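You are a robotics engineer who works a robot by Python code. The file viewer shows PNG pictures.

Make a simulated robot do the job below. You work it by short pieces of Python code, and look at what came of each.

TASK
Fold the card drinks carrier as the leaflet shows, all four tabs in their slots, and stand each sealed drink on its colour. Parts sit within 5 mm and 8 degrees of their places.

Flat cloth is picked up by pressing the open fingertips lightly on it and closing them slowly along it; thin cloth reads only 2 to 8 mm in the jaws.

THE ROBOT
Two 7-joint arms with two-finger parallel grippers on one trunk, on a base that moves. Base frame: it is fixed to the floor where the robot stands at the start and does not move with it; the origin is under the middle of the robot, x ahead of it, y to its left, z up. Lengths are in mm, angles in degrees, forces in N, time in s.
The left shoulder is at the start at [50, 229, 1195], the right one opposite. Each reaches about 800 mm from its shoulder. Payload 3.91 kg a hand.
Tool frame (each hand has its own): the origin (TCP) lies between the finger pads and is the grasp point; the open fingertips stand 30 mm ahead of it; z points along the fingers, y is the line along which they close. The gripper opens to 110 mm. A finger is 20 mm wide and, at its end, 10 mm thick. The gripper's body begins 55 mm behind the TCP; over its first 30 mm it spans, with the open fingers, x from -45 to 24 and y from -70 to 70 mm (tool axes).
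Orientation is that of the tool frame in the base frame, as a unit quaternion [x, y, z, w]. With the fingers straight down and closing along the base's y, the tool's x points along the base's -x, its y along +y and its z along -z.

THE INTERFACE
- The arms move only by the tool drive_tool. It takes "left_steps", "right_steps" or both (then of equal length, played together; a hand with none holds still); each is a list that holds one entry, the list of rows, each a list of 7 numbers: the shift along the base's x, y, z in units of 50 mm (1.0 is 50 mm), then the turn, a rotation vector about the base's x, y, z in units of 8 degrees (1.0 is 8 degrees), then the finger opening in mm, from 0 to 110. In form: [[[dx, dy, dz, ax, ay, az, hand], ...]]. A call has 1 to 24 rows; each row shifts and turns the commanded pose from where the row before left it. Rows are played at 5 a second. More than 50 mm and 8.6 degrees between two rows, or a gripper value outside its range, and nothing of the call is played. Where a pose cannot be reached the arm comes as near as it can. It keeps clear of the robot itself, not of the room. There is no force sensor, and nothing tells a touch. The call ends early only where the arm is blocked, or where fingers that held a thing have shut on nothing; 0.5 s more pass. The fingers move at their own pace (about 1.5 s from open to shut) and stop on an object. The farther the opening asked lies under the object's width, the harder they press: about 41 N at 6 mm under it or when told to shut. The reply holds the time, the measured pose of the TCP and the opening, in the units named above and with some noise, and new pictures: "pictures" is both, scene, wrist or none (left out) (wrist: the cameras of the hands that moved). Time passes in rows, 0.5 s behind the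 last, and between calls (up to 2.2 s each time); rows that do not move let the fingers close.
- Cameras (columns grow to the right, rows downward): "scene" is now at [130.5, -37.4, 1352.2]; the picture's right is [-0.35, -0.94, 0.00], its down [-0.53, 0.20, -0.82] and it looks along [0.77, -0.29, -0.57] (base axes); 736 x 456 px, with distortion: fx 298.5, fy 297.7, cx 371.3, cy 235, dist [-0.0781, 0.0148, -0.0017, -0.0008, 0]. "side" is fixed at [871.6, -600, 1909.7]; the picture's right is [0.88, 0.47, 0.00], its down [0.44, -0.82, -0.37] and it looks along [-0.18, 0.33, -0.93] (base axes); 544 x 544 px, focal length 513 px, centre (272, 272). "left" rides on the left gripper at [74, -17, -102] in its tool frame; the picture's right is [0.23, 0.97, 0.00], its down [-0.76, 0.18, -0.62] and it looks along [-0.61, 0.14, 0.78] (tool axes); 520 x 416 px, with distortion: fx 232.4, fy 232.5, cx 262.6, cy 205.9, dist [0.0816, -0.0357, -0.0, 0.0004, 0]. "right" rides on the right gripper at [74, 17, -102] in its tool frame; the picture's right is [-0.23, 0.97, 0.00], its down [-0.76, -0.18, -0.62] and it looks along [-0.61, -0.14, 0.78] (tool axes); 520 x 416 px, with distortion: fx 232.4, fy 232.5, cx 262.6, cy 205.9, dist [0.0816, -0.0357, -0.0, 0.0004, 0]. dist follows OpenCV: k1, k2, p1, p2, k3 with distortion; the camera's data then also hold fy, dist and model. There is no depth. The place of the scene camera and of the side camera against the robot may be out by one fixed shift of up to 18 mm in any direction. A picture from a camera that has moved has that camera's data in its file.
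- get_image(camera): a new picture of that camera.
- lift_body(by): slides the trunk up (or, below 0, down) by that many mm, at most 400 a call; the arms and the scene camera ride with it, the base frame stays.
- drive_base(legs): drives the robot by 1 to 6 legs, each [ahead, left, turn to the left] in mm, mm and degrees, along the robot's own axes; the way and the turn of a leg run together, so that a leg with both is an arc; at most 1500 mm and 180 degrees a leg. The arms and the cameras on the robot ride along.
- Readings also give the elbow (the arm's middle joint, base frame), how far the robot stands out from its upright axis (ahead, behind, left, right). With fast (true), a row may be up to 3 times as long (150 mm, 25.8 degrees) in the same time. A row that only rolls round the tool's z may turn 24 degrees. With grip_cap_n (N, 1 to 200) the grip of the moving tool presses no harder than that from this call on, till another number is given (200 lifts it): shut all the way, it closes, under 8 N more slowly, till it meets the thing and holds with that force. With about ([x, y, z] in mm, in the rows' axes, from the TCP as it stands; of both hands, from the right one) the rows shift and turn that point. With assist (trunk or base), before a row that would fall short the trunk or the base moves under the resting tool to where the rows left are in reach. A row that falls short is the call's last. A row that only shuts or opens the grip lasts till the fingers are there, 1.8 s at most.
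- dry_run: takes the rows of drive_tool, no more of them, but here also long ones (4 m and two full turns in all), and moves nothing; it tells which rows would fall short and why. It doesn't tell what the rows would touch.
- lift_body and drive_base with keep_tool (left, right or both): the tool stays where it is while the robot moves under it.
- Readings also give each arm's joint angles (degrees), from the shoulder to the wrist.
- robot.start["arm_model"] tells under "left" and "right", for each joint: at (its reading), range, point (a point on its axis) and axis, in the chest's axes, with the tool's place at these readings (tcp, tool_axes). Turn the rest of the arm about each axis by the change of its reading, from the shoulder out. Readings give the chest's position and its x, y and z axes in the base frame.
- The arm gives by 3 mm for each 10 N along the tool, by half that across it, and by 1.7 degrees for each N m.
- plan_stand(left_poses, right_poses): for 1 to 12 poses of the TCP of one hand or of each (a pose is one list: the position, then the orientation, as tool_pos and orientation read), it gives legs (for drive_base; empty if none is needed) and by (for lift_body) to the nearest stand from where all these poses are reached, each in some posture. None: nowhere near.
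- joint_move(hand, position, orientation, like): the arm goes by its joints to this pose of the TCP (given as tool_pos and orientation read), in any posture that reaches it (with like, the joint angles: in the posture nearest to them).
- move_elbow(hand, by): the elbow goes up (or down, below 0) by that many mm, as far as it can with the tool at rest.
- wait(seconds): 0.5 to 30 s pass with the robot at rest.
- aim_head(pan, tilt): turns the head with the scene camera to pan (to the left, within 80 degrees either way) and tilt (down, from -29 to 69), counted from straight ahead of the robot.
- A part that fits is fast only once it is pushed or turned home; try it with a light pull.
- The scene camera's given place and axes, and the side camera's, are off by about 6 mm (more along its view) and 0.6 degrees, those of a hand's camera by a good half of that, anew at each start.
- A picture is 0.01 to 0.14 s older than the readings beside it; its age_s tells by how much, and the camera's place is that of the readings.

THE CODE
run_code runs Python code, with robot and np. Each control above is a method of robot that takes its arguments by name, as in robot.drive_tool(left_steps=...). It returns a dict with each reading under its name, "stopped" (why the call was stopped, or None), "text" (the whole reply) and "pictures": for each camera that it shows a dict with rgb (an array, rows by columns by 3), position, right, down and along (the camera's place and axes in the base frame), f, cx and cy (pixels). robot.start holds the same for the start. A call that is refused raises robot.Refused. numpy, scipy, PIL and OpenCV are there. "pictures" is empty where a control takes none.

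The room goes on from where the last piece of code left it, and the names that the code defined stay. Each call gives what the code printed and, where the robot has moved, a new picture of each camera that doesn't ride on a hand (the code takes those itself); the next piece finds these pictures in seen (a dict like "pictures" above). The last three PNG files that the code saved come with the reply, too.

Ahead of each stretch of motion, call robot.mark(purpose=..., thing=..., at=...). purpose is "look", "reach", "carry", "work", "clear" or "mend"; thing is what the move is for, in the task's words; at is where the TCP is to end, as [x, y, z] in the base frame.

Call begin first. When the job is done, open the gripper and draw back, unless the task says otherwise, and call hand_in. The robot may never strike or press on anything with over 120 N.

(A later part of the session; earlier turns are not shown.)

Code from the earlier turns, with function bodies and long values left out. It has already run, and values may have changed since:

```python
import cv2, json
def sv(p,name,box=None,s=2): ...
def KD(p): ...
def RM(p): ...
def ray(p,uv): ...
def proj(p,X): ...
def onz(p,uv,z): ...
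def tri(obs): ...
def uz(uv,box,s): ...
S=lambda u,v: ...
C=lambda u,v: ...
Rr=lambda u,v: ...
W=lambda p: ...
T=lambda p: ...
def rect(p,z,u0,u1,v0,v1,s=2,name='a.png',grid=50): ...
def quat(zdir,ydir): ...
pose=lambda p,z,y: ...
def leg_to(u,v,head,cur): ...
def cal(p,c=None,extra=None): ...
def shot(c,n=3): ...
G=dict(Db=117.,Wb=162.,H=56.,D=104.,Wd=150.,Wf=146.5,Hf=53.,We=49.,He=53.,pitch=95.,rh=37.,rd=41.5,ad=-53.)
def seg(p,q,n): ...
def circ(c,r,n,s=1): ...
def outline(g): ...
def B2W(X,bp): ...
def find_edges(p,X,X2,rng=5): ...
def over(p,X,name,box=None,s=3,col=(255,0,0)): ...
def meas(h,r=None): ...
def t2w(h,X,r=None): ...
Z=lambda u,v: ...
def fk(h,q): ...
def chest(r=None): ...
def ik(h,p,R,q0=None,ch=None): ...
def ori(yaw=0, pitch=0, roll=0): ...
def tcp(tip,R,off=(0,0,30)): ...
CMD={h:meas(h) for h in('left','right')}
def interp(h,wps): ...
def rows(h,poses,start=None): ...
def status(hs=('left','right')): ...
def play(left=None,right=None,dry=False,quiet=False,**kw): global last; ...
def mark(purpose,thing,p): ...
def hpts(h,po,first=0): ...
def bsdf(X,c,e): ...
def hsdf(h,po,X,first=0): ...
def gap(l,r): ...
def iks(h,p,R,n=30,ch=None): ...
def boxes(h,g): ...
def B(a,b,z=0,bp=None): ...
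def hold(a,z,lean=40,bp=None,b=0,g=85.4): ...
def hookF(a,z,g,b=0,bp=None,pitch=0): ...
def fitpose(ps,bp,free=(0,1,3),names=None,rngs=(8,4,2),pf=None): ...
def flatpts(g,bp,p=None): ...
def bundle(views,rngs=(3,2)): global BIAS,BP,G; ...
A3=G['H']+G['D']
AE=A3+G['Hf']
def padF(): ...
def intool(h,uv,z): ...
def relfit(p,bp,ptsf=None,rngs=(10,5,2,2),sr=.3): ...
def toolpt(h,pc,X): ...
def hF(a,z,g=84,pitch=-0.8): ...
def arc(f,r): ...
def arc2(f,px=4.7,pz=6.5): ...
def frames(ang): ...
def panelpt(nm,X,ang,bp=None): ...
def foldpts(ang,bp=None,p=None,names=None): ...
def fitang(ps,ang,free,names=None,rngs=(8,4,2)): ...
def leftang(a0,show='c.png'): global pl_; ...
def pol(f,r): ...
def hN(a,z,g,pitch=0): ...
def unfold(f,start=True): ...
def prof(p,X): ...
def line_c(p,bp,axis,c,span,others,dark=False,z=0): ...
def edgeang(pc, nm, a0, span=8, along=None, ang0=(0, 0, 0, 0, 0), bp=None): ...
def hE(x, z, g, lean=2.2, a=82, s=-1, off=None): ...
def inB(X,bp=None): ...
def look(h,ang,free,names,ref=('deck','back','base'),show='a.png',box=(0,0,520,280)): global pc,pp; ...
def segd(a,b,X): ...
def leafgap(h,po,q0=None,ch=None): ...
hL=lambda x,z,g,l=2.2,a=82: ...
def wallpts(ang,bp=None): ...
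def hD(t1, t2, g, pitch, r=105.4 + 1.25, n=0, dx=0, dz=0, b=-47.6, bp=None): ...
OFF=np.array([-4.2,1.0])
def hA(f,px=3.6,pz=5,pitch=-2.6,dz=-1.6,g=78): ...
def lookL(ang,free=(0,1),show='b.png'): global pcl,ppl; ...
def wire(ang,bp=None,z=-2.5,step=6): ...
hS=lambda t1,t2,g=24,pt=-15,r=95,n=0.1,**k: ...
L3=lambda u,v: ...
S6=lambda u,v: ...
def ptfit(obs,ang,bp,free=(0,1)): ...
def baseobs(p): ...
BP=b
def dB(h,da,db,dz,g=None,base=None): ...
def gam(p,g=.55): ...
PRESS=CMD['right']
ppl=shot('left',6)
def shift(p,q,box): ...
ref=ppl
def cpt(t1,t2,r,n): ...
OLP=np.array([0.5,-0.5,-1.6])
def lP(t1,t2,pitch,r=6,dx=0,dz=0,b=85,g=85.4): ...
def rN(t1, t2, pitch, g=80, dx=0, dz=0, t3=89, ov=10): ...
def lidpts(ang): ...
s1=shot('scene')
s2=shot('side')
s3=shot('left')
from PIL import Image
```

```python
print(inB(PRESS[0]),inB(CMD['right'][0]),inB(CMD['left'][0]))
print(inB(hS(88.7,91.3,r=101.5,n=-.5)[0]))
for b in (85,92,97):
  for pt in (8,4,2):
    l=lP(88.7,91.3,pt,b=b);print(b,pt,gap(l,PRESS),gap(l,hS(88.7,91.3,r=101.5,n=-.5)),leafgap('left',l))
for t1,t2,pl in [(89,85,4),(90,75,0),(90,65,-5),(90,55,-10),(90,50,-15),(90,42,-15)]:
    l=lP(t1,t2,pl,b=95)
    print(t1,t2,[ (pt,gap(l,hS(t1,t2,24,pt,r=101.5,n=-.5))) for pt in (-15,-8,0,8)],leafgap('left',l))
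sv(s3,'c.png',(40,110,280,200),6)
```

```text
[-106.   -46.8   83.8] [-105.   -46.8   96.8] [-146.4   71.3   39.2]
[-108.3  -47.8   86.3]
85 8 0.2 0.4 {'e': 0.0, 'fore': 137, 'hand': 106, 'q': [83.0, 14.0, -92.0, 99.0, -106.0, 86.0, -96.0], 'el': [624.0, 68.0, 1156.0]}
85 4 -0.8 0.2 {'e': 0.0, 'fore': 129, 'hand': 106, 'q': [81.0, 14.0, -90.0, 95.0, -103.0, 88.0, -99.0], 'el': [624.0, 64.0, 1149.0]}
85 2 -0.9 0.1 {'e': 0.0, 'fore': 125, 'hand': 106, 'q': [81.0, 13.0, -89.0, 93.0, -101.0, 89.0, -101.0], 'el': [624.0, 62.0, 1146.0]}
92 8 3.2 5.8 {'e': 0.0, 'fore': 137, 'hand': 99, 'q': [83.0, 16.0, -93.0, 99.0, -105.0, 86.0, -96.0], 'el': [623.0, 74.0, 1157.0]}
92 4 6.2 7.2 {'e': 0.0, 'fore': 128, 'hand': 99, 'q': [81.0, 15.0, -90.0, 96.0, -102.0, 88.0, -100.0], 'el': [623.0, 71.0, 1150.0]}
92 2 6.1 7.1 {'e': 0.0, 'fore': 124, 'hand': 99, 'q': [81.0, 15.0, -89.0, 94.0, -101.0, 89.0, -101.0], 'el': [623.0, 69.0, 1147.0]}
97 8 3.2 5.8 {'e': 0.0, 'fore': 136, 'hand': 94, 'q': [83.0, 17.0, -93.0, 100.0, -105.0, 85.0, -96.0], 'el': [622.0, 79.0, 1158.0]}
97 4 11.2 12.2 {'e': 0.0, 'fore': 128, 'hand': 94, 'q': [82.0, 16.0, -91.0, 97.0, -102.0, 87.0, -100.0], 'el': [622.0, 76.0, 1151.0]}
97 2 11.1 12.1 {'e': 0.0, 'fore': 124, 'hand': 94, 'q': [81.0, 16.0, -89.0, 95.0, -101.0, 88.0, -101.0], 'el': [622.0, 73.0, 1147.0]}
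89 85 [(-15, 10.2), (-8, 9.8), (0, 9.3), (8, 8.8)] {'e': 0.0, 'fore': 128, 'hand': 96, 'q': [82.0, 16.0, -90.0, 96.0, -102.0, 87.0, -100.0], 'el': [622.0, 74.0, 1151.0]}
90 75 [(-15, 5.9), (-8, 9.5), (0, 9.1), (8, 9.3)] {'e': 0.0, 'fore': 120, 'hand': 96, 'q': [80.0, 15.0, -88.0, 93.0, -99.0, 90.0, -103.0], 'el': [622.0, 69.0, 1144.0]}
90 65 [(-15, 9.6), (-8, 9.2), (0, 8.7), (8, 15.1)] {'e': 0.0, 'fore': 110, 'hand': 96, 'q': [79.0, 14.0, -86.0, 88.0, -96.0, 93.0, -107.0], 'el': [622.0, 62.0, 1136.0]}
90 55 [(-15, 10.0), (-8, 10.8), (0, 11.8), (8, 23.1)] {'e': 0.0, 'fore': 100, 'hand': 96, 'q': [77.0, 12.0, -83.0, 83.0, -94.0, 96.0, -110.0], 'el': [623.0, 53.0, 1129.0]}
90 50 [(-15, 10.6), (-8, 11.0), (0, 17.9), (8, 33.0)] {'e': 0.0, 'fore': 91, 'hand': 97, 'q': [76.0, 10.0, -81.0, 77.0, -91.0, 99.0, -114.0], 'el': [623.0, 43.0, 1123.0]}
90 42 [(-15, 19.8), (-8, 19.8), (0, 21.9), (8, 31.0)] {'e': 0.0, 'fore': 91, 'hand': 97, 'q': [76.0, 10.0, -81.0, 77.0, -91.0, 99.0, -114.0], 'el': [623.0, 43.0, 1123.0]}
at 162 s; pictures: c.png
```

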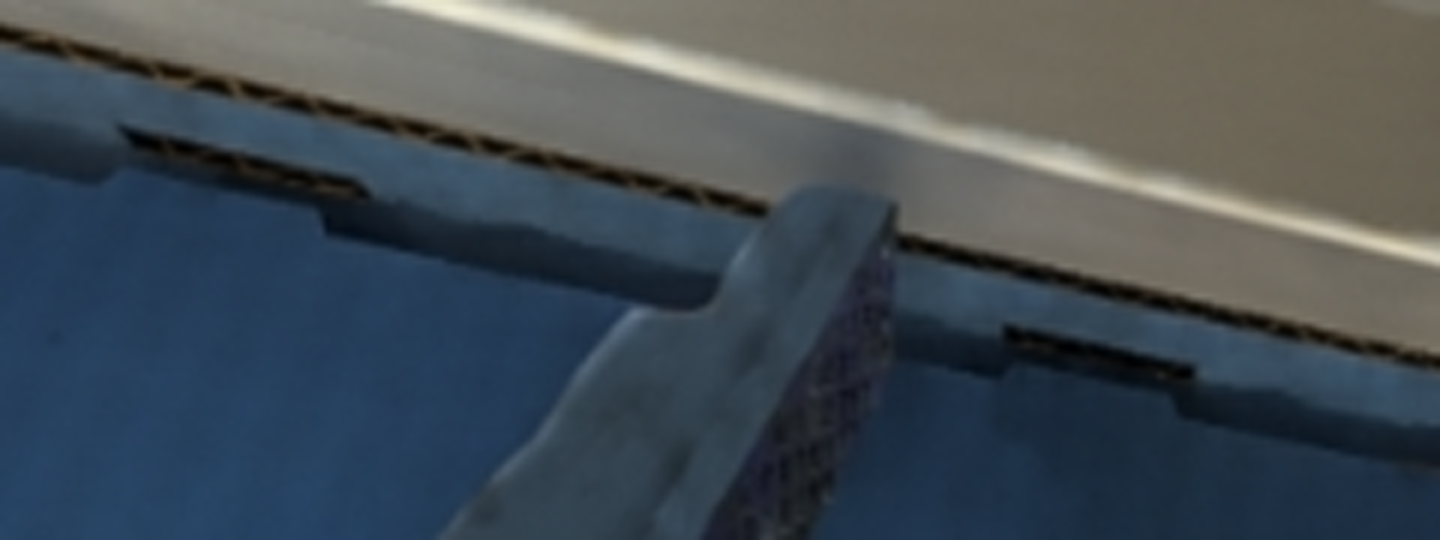

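```python
LB=96
l1=hold(-146,55,20,None,105);l2=hold(-105,76,12,None,132);l3=hold(-25,74,5,None,128);l4=lP(88.7,91.3,4,b=LB,dz=8)
PL=interp('left',[l1+(3,),l2+(3,),l3+(3,),l4+(3,)])
PR=interp('right',[PRESS+(4,)]);PR=PR+[PR[-1]]*(len(PL)-len(PR))
LP_=lidpts([85,91.5,89,90,90])
for l,r in zip(PL,PR): print(inB(l[0]).round(),gap(l,r),round(hsdf('left',l,LP_).min(),1),leafgap('left',l))
play(left=PL,right=PR,dry=True)
```

```text
[-147.   78.   49.] 49.3 22.4 {'e': 0.0, 'fore': 156, 'hand': 140, 'q': [82.0, 5.0, -109.0, 128.0, -130.0, 94.0, -54.0], 'el': [630.0, 19.0, 1143.0]}
[-147.   92.   70.] 57.9 24.5 {'e': 0.0, 'fore': 163, 'hand': 134, 'q': [84.0, 9.0, -106.0, 131.0, -125.0, 94.0, -56.0], 'el': [630.0, 40.0, 1156.0]}
[-147.  105.   87.] 55.0 26.8 {'e': 0.0, 'fore': 170, 'hand': 130, 'q': [85.0, 13.0, -103.0, 133.0, -120.0, 93.0, -59.0], 'el': [627.0, 60.0, 1166.0]}
[-139.  117.   96.] 52.7 23.2 {'e': 0.0, 'fore': 177, 'hand': 121, 'q': [86.0, 17.0, -100.0, 133.0, -116.0, 92.0, -63.0], 'el': [623.0, 81.0, 1173.0]}
[-122.  128.  104.] 40.3 18.5 {'e': 0.0, 'fore': 186, 'hand': 106, 'q': [87.0, 21.0, -98.0, 132.0, -112.0, 90.0, -69.0], 'el': [616.0, 103.0, 1178.0]}
[-101.  132.  107.] 26.8 16.9 {'e': 0.0, 'fore': 190, 'hand': 91, 'q': [87.0, 24.0, -96.0, 128.0, -108.0, 88.0, -76.0], 'el': [611.0, 115.0, 1178.0]}
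[-74. 131. 107.] 22.9 17.7 {'e': 0.0, 'fore': 187, 'hand': 77, 'q': [86.0, 24.0, -94.0, 121.0, -106.0, 88.0, -83.0], 'el': [610.0, 118.0, 1175.0]}
[-40. 130. 106.] 21.2 19.0 {'e': 0.0, 'fore': 163, 'hand': 69, 'q': [85.0, 24.0, -92.0, 113.0, -103.0, 87.0, -91.0], 'el': [610.0, 116.0, 1170.0]}
[-18. 128. 105.] 19.6 18.7 {'e': 0.0, 'fore': 144, 'hand': 65, 'q': [84.0, 23.0, -91.0, 106.0, -101.0, 88.0, -97.0], 'el': [612.0, 110.0, 1164.0]}
[ -7. 119. 102.] 10.8 16.2 {'e': 0.0, 'fore': 137, 'hand': 74, 'q': [83.0, 21.0, -90.0, 103.0, -101.0, 88.0, -98.0], 'el': [615.0, 100.0, 1161.0]}
[  0. 104.  97.] 6.5 12.3 {'e': 0.0, 'fore': 132, 'hand': 87, 'q': [83.0, 18.0, -90.0, 99.0, -102.0, 88.0, -99.0], 'el': [620.0, 83.0, 1156.0]}
[ 3. 96. 95.] 9.9 10.5 {'e': 0.0, 'fore': 131, 'hand': 95, 'q': [82.0, 16.0, -90.0, 97.0, -102.0, 88.0, -100.0], 'el': [622.0, 75.0, 1154.0]}
every row is in reach
at 162 s; pictures: scene, side
```

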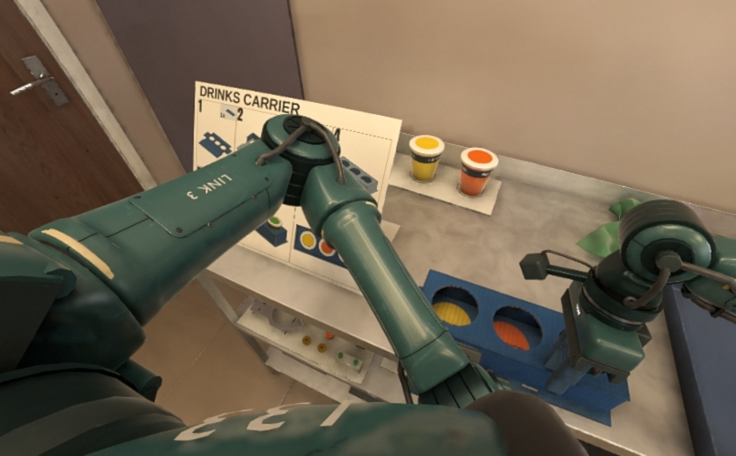

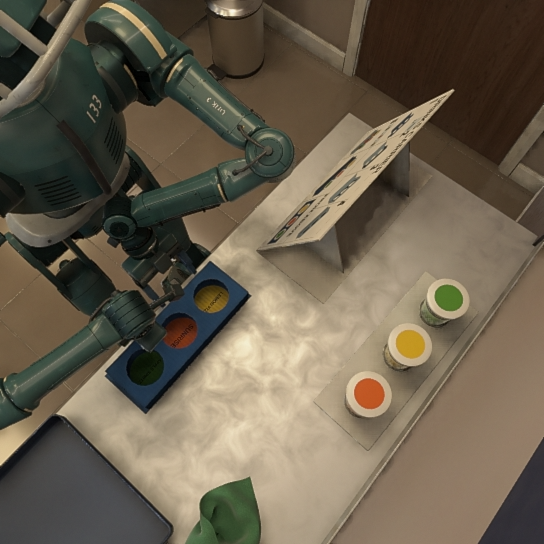

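```python
l3=hold(-14,72,4,None,128)
PL=interp('left',[l1+(3,),l2+(3,),l3+(3,),l4+(3,)])
print([gap(l,r) for l,r in zip(PL,PR)])
mark('reach','card drinks carrier',l4[0])
play(left=PL,right=PR)
a=lookL([88.7,91.3,89,90,90],show='c.png')
s1=shot('scene');s2=shot('side')
sv(s1,'a.png',(380,170,736,440),4);sv(s2,'b.png',(80,230,290,440),5)
```

```text
[49.3, 57.9, 55.0, 52.8, 40.7, 26.8, 22.8, 21.1, 19.9, 12.5, 8.9, 9.9]
left tcp [ 714.1 -213.9  957.4] err [0.2 1.3 0.8] rot [0.  0.2 0.1] g 86.4 q [ 87  16 -95  97 -98  84 -99] elb [ 624.   75. 1175.]
right tcp [ 608.2 -361.6  951.5] err [-0.7 -1.2  6.1] rot [-0.1 -0.4  0. ] g 23.2 q [ 72  44 -81 121 -89  96 -12] elb [ 580. -649. 1122.]
rel [-0.4, 0.83, -1.78, 0.02, 0.32, 0.06] 23 0.22
ang [86.2 93.3 89.  90.  90. ] 12 0.32
at 165 s; pictures: scene, side, c.png, a.png, b.png
```

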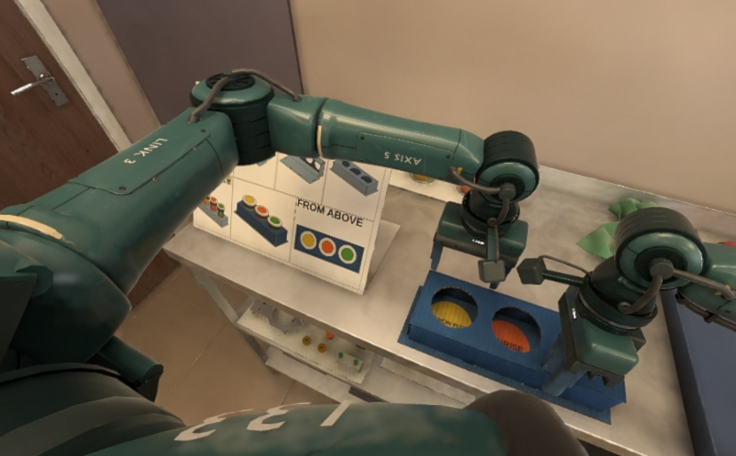

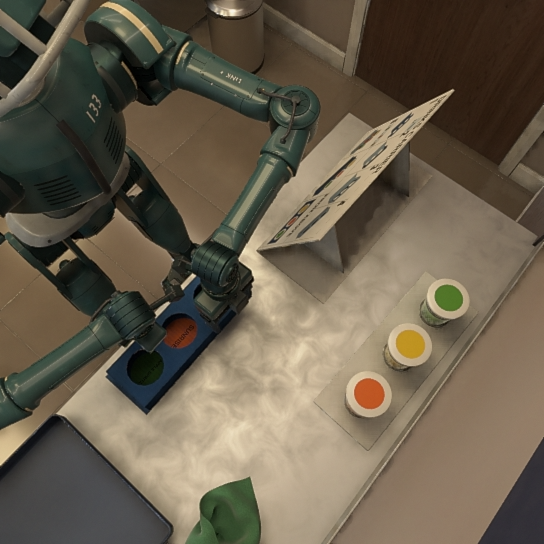

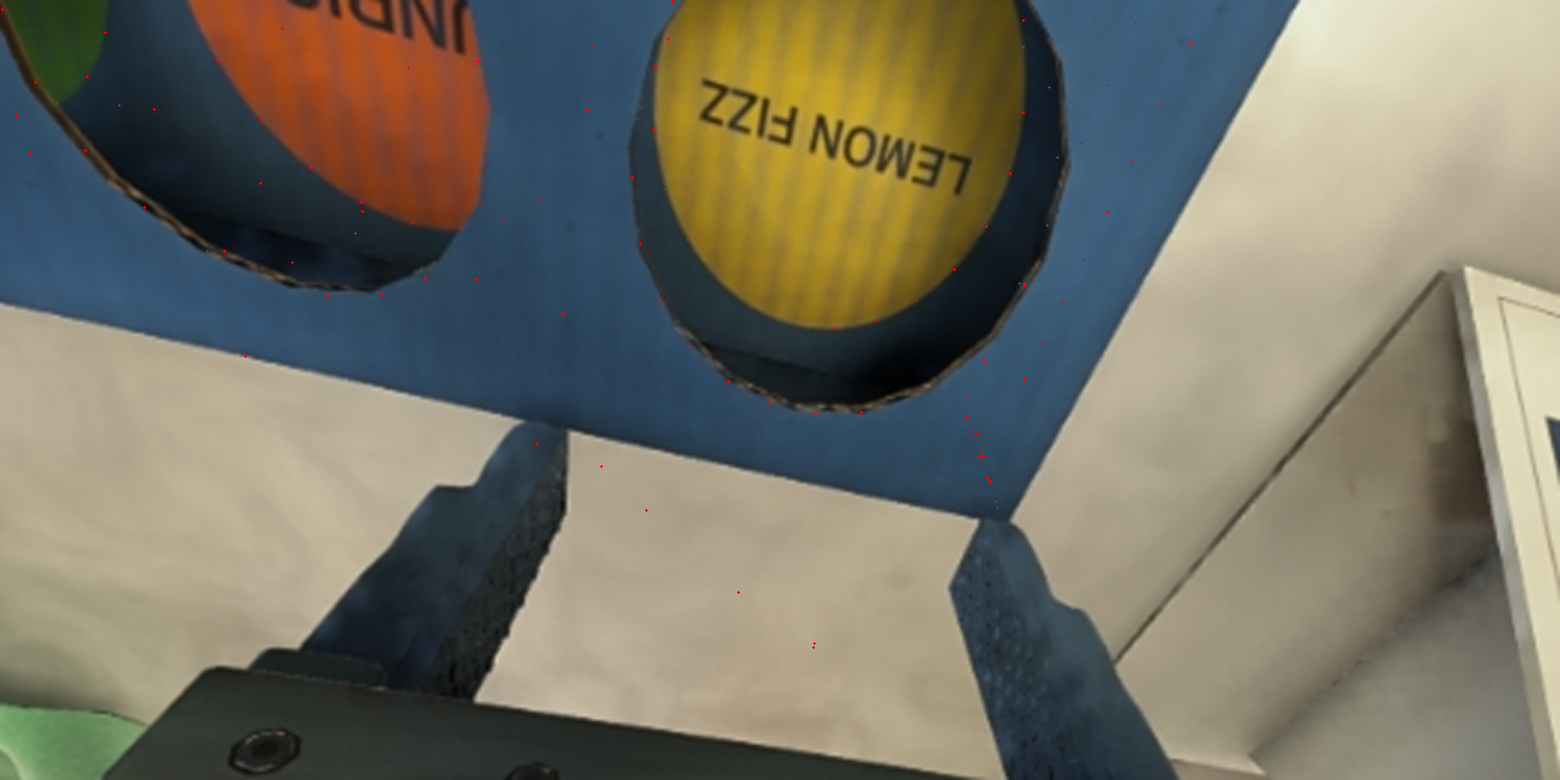

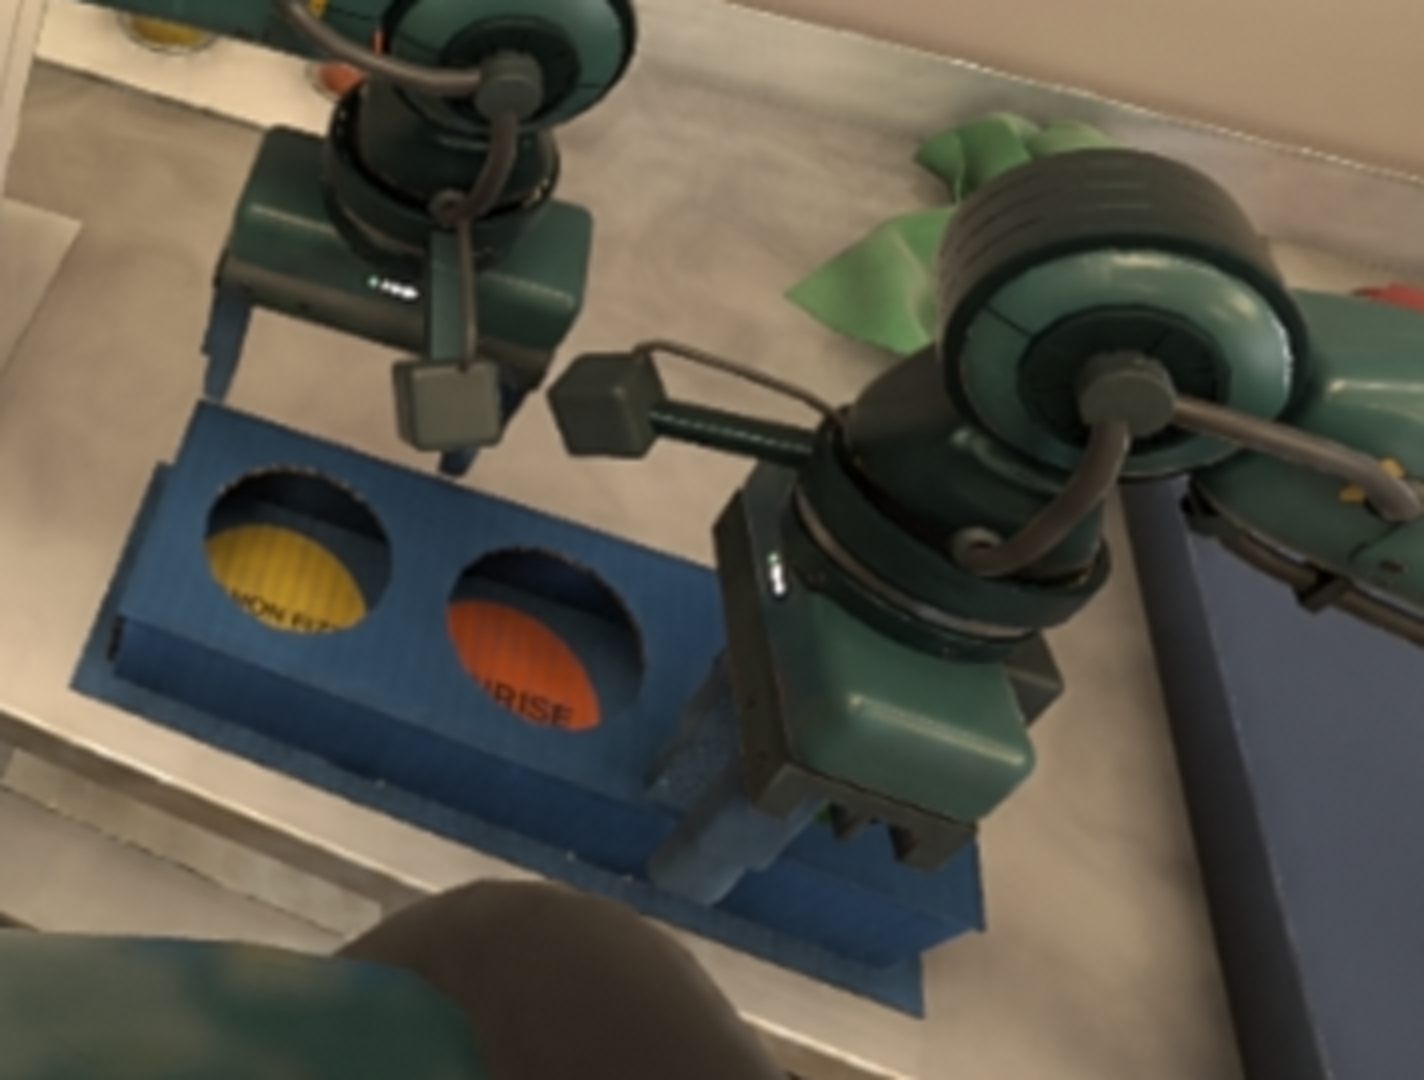

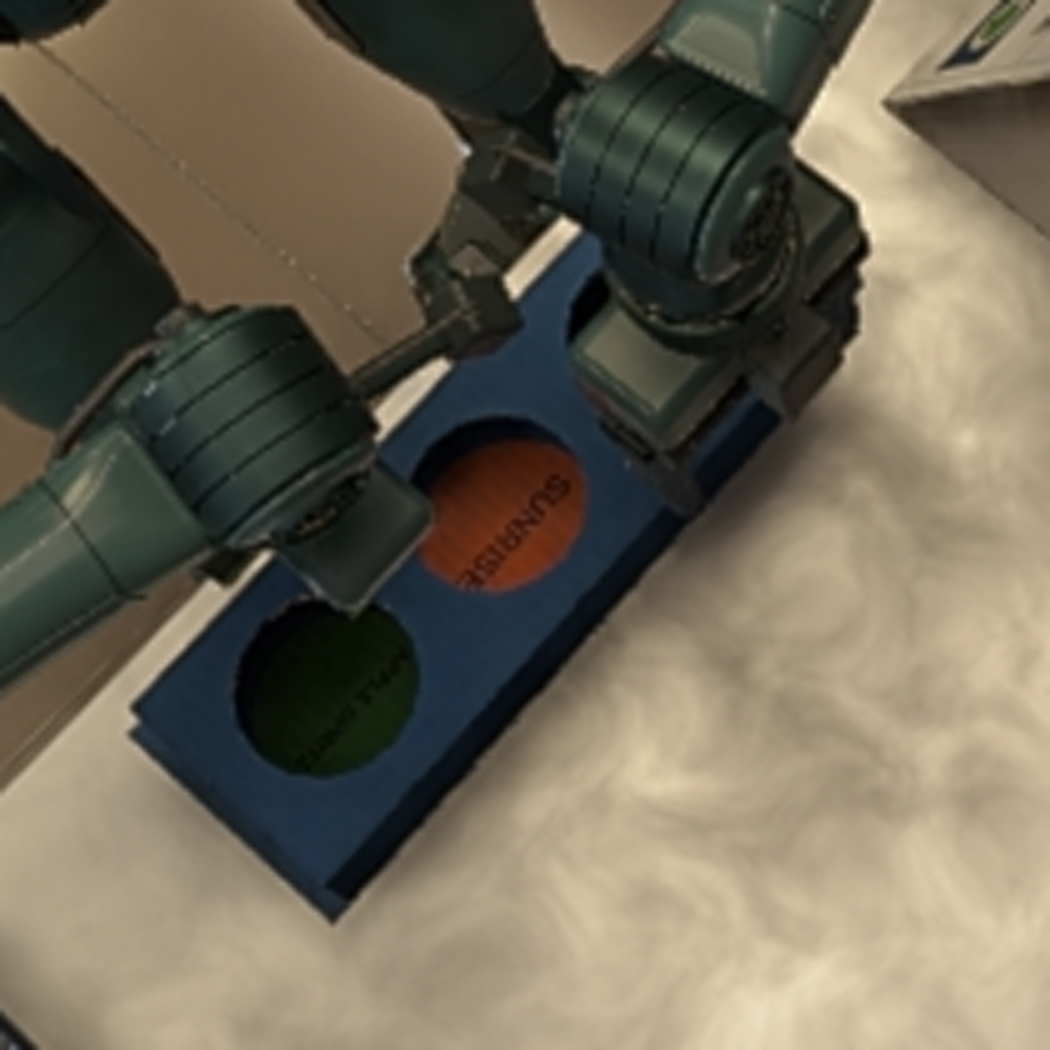

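```python
pm,Rm,gm=meas('left')
pk=cal(ppl)
def ray(p,px):
    K=np.array([[p['f'],0,p['cx']],[0,p.get('fy',p['f']),p['cy']],[0,0,1]]);d=np.array(p.get('dist',[0]*5),float)
    x,y=cv2.undistortPoints(np.array([[px]],float),K,d)[0,0]
    return T(np.array(p['position'])),T(x*np.array(p['right'])+y*np.array(p['down'])+np.array(p['along']))
def px3(x,y,s=3,o=(0,0)): return ((x+.5)/s-.5+o[0],(y+.5)/s-.5+o[1])
for nm,q in [('R near',(535,420)),('R near in',(567,430)),('R far in',(567,510)),('L near',(997,520)),('L near in',(982,519)),('L far in',(950,585))]:
    o,d=ray(pk,px3(*q));o=Rm.inv().apply(o-pm);d=Rm.inv().apply(d)
    print(nm,[(o+d*(z-o[2])/d[2]).round(1).tolist() for z in (30,33)])
for q in [(0,303),(250,357),(700,460),(980,518),(1010,518),(1297,0)]:
    for p_ in (pk,pcl):
        o,d=ray(p_,px3(*q));print(q,inB(o+d*(BP[2]+55-o[2])/d[2]),end=' ')
    print()
sv(gam(ppl['rgb']) if False else ppl,'a.png',(130,110,400,240),6)
```

```text
R near [[10.0, -51.1, 30.0], [8.5, -51.9, 33.0]]
R near in [[9.4, -45.1, 30.0], [7.9, -45.8, 33.0]]
R far in [[-8.8, -44.6, 30.0], [-10.7, -45.3, 33.0]]
L near [[9.9, 45.2, 30.0], [8.4, 46.7, 33.0]]
L near in [[9.4, 42.0, 30.0], [7.9, 43.4, 33.0]]
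L far in [[-8.6, 41.9, 30.0], [-10.5, 43.3, 33.0]]
(0, 303) [  1.9 -52.7  55. ] (0, 303) [  2.3 -53.5  55. ] 
(250, 357) [  1.7 -10.3  55. ] (250, 357) [  2.1 -10.8  55. ] 
(700, 460) [ 2.  77.6 55. ] (700, 460) [ 2.4 77.9 55. ] 
(980, 518) [  1.5 143.   55. ] (980, 518) [  1.8 144.3  55. ] 
(1010, 518) [ -0.1 149.6  55. ] (1010, 518) [  0.2 151.   55. ] 
(1297, 0) [-89.9 149.6  55. ] (1297, 0) [-91.  150.8  55. ]
at 165 s; pictures: a.png
```

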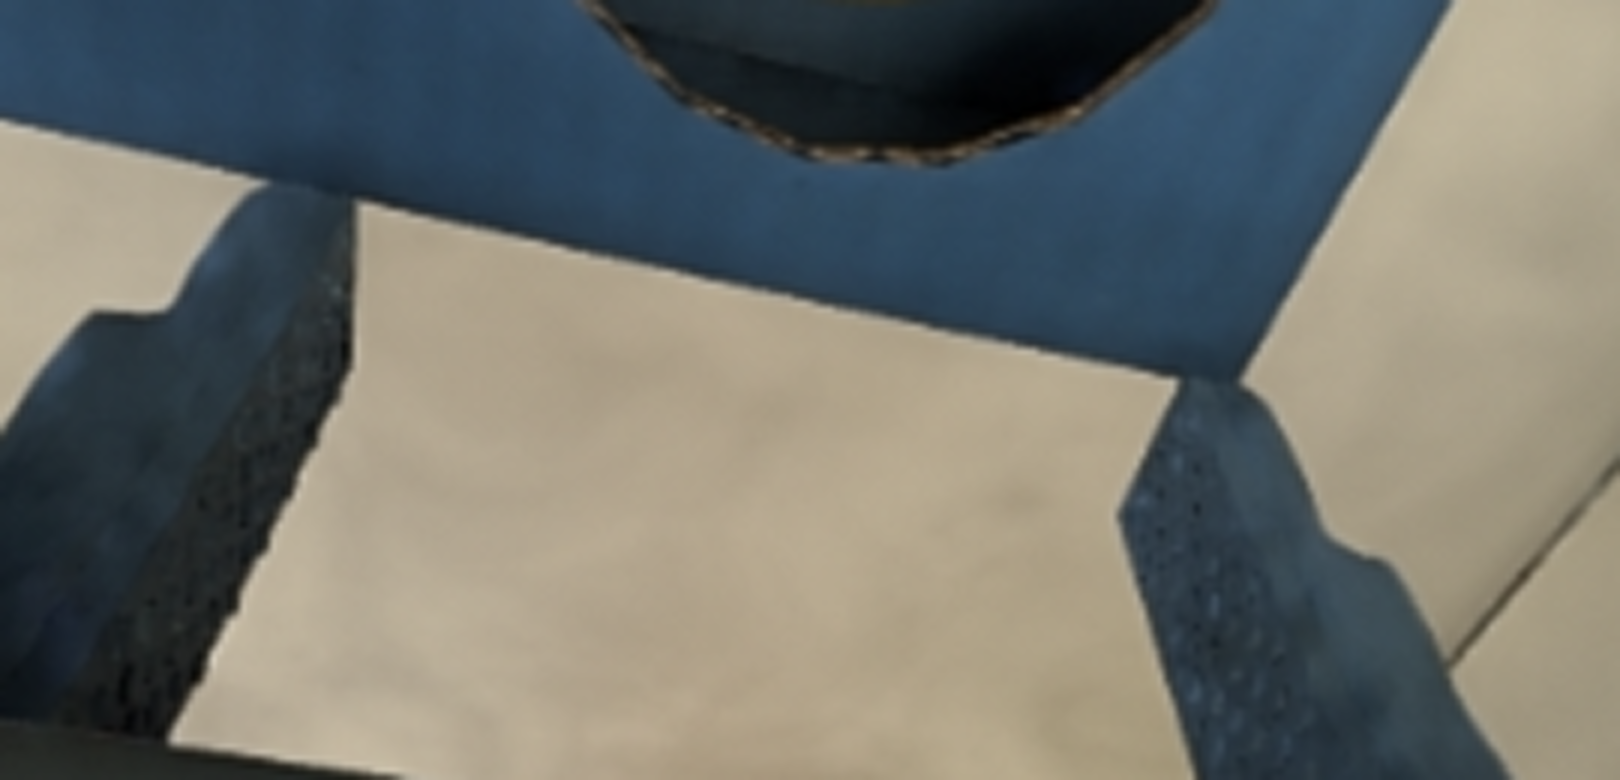

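```python
def ray(p,px):
    K=np.array([[p['f'],0,p['cx']],[0,p.get('fy',p['f']),p['cy']],[0,0,1]]);d=np.array(p.get('dist',[0]*5),float)
    x,y=cv2.undistortPointsIter(np.array([[px]],float),K,d,None,None,(cv2.TERM_CRITERIA_COUNT|cv2.TERM_CRITERIA_EPS,50,1e-6))[0,0] if hasattr(cv2,'undistortPointsIter') else cv2.undistortPoints(np.array([[px]],float),K,d)[0,0]
    v=x*np.array(p['right'])+y*np.array(p['down'])+np.array(p['along'])
    return np.array(p['position'],float),v/np.linalg.norm(v)
def rayT(p,px):
    o,d=ray(p,px);return T(o),T(d)
print(proj(pk,onz(pk,(20,30),900)[None]))
SC0=s1
r0=shot('right')
la=lP(88.7,91.3,4,r=8,b=LB,dz=-5);lb=lP(88.7,91.3,4,r=8,b=LB,dz=-5,dx=-5.5)
rb=dB('right',-5,0,2,base=PRESS)
mark('work','card drinks carrier',lb[0])
play(left=interp('left',[la+(3,),lb+(3,)]),right=interp('right',[PRESS+(3,),rb+(3,)]))
r1=shot('right');l_1=shot('left')
play(right=interp('right',[dB('right',-5,0,11,base=PRESS)+(3,)]))
status(('left',))
r2=shot('right');l_2=shot('left')
s1=shot('scene')
sv(s1,'a.png',(380,230,660,440),5)
sv(np.vstack([r1['rgb'][:220],r2['rgb'][:220]]),'b.png',None,3)
sv(np.vstack([l_1['rgb'][:220],l_2['rgb'][:220]]),'c.png',None,3)
```

```text
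[[20. 30.]]
left tcp [ 709.3 -214.8  948.4] err [2.9 0.6 4.8] rot [ 0.1 -0.5  0.1] g 86.3 q [ 86  16 -96  98 -99  83 -98] elb [ 624.   72. 1170.]
right tcp [ 604.4 -361.2  952.2] err [ 0.5 -0.6  4.8] rot [ 0.2 -0.6  0.1] g 24.3 q [ 71  44 -81 122 -89  96 -12] elb [ 577. -652. 1123.]
right tcp [ 603.5 -360.5  956.4] err [-0.5  0.1 -0. ] rot [-0. -0.  0.] g 24.0 q [ 72  44 -81 122 -88  96 -11] elb [ 578. -654. 1123.]
left tcp [ 709.1 -215.   948.2] err [2.7 0.4 4.6] rot [ 0.1 -0.4  0.1] g 86.3 q [ 86  16 -96  98 -99  83 -98] elb [ 624.   72. 1170.]
at 167 s; pictures: scene, side, a.png, b.png, c.png
```

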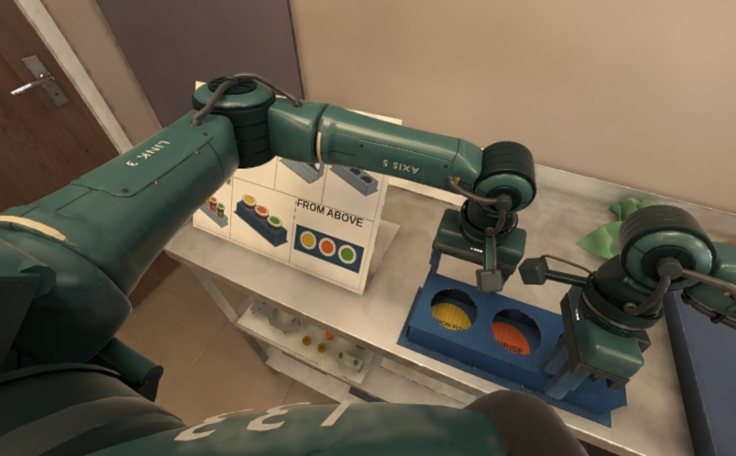

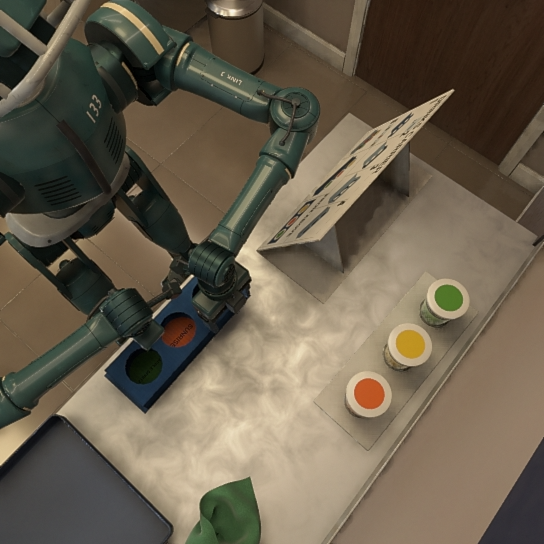

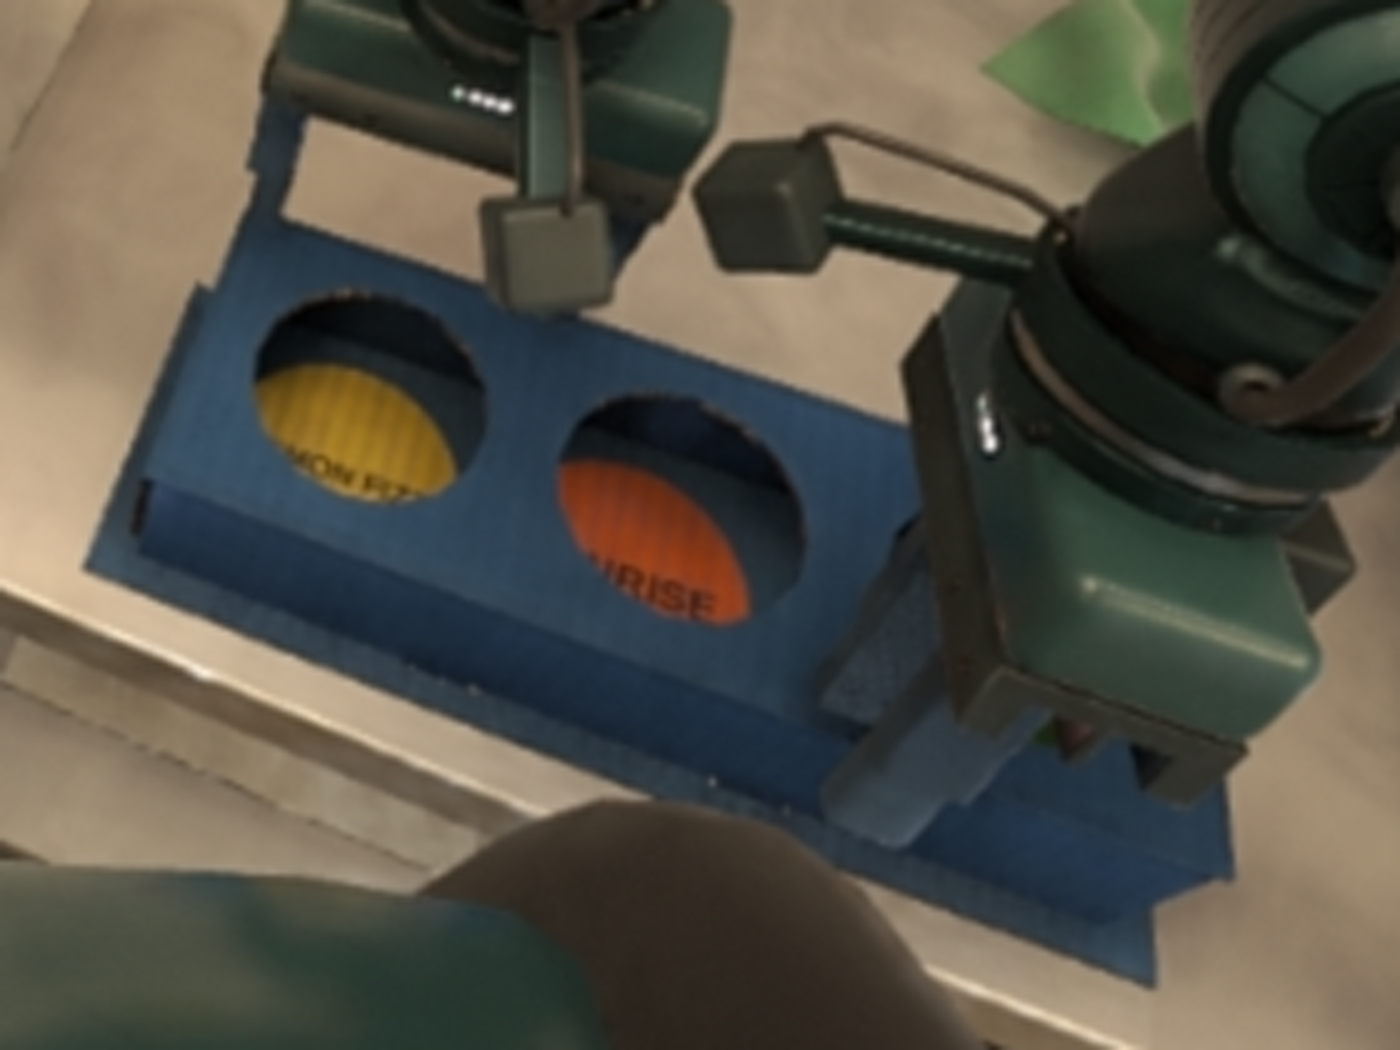

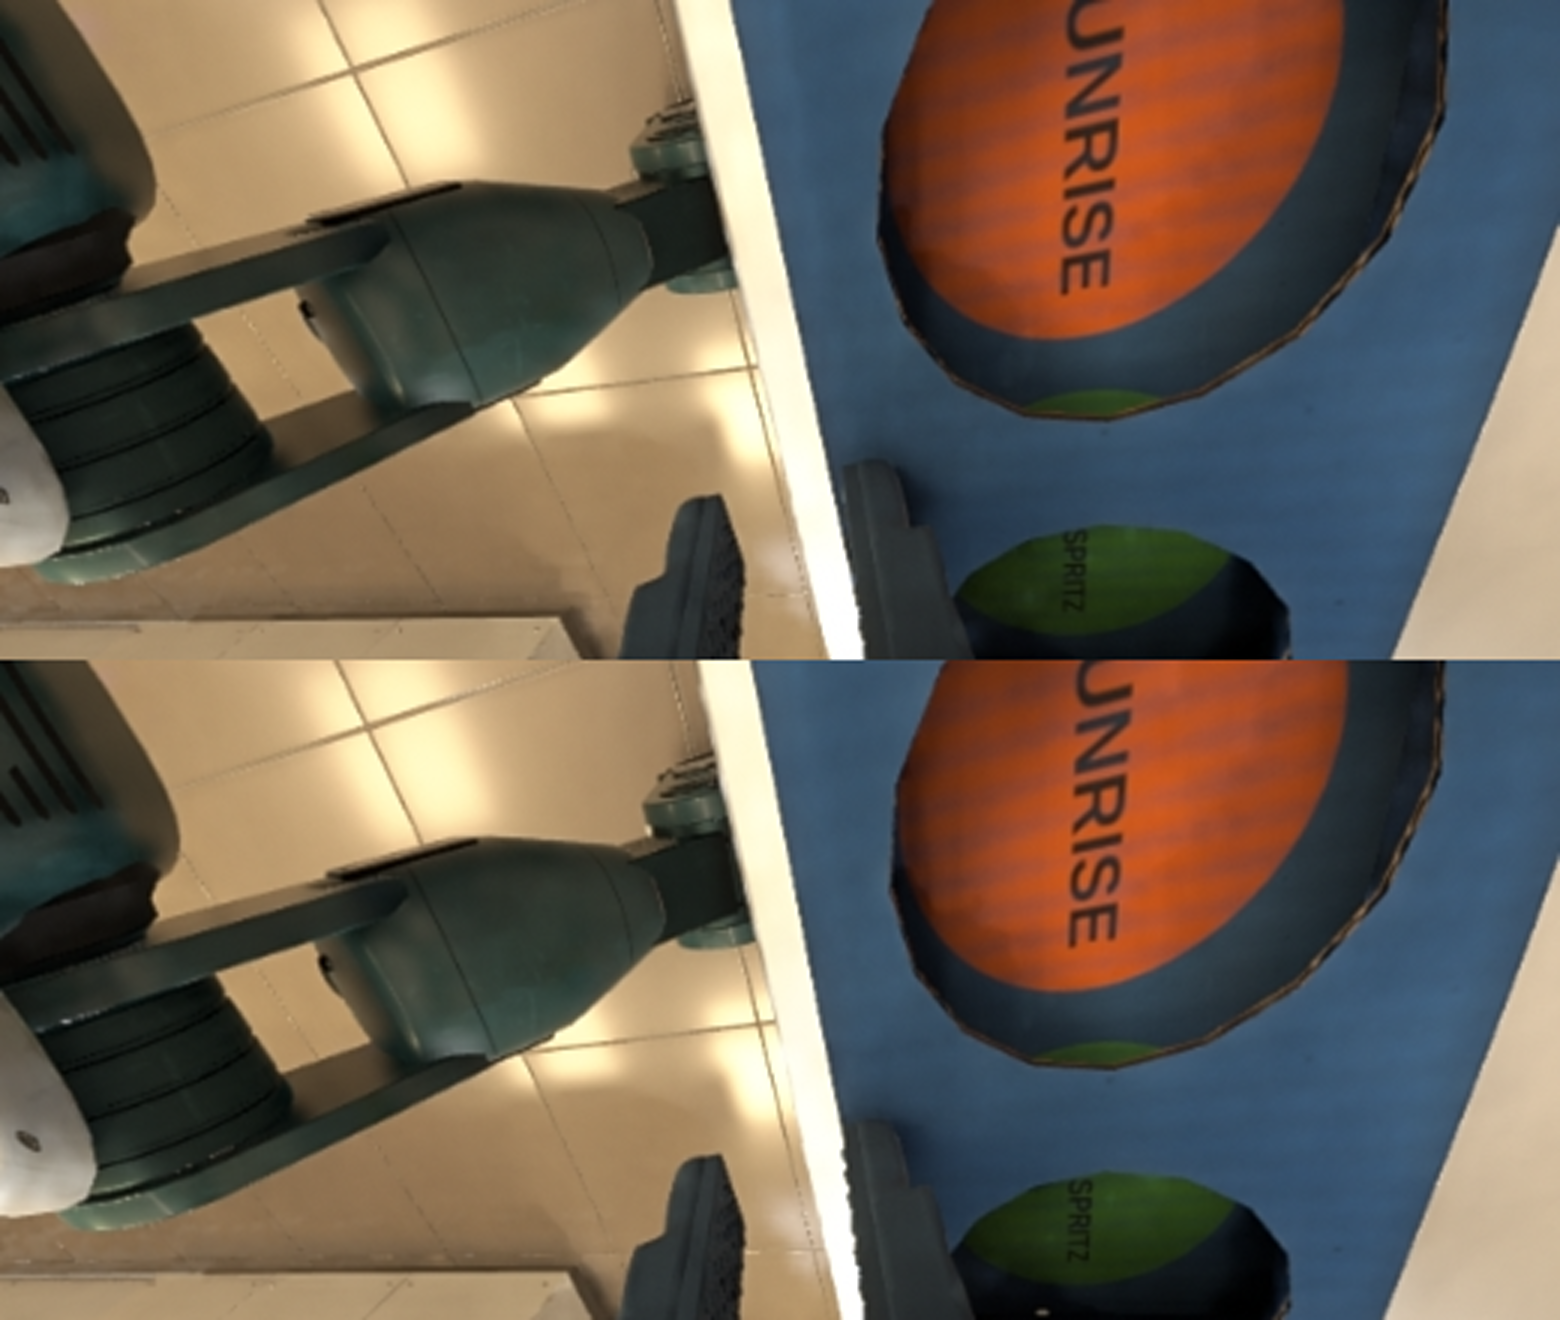

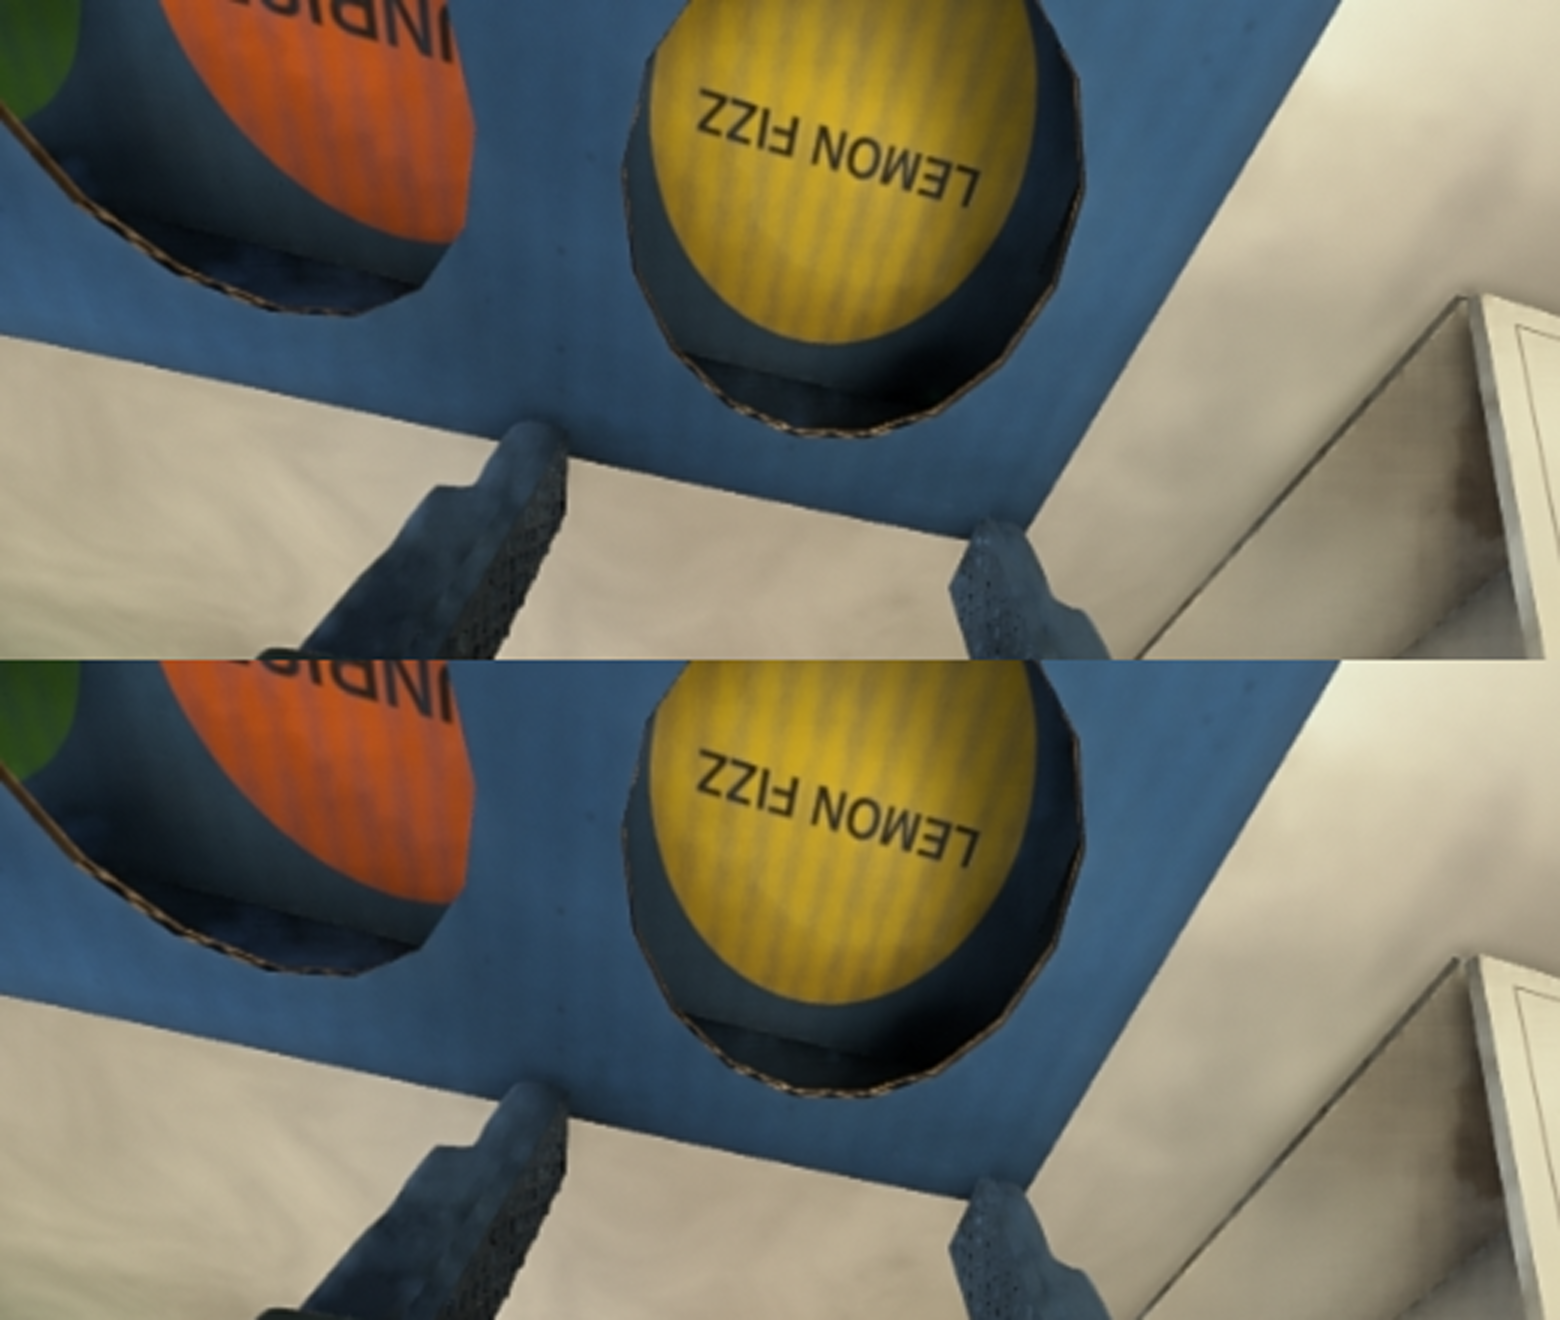

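```python
lc=dB('left',2.2,0,4.6);ld=dB('left',2.5,0,10)
mark('clear','card drinks carrier',ld[0])
play(left=interp('left',[lc+(4,),ld+(2,)]))
status(('right',))
r3=shot('right');l_3=shot('left');s1=shot('scene')
sv(s1,'a.png',(380,230,660,440),5)
sv(np.vstack([r2['rgb'][:220],r3['rgb'][:220]]),'b.png',None,3)
```

```text
left tcp [ 709.8 -214.5  953.1] err [ 0.9  0.9 -0.5] rot [-0.1 -0.1  0.2] g 86.4 q [ 86  16 -95  98 -98  84 -98] elb [ 624.   75. 1174.]
right tcp [ 604.2 -361.9  957.3] err [ 0.3 -1.3  0.9] rot [ 0.  -0.1  0. ] g 23.9 q [ 72  44 -81 122 -88  97 -11] elb [ 578. -654. 1123.]
at 169 s; pictures: scene, side, a.png, b.png
```

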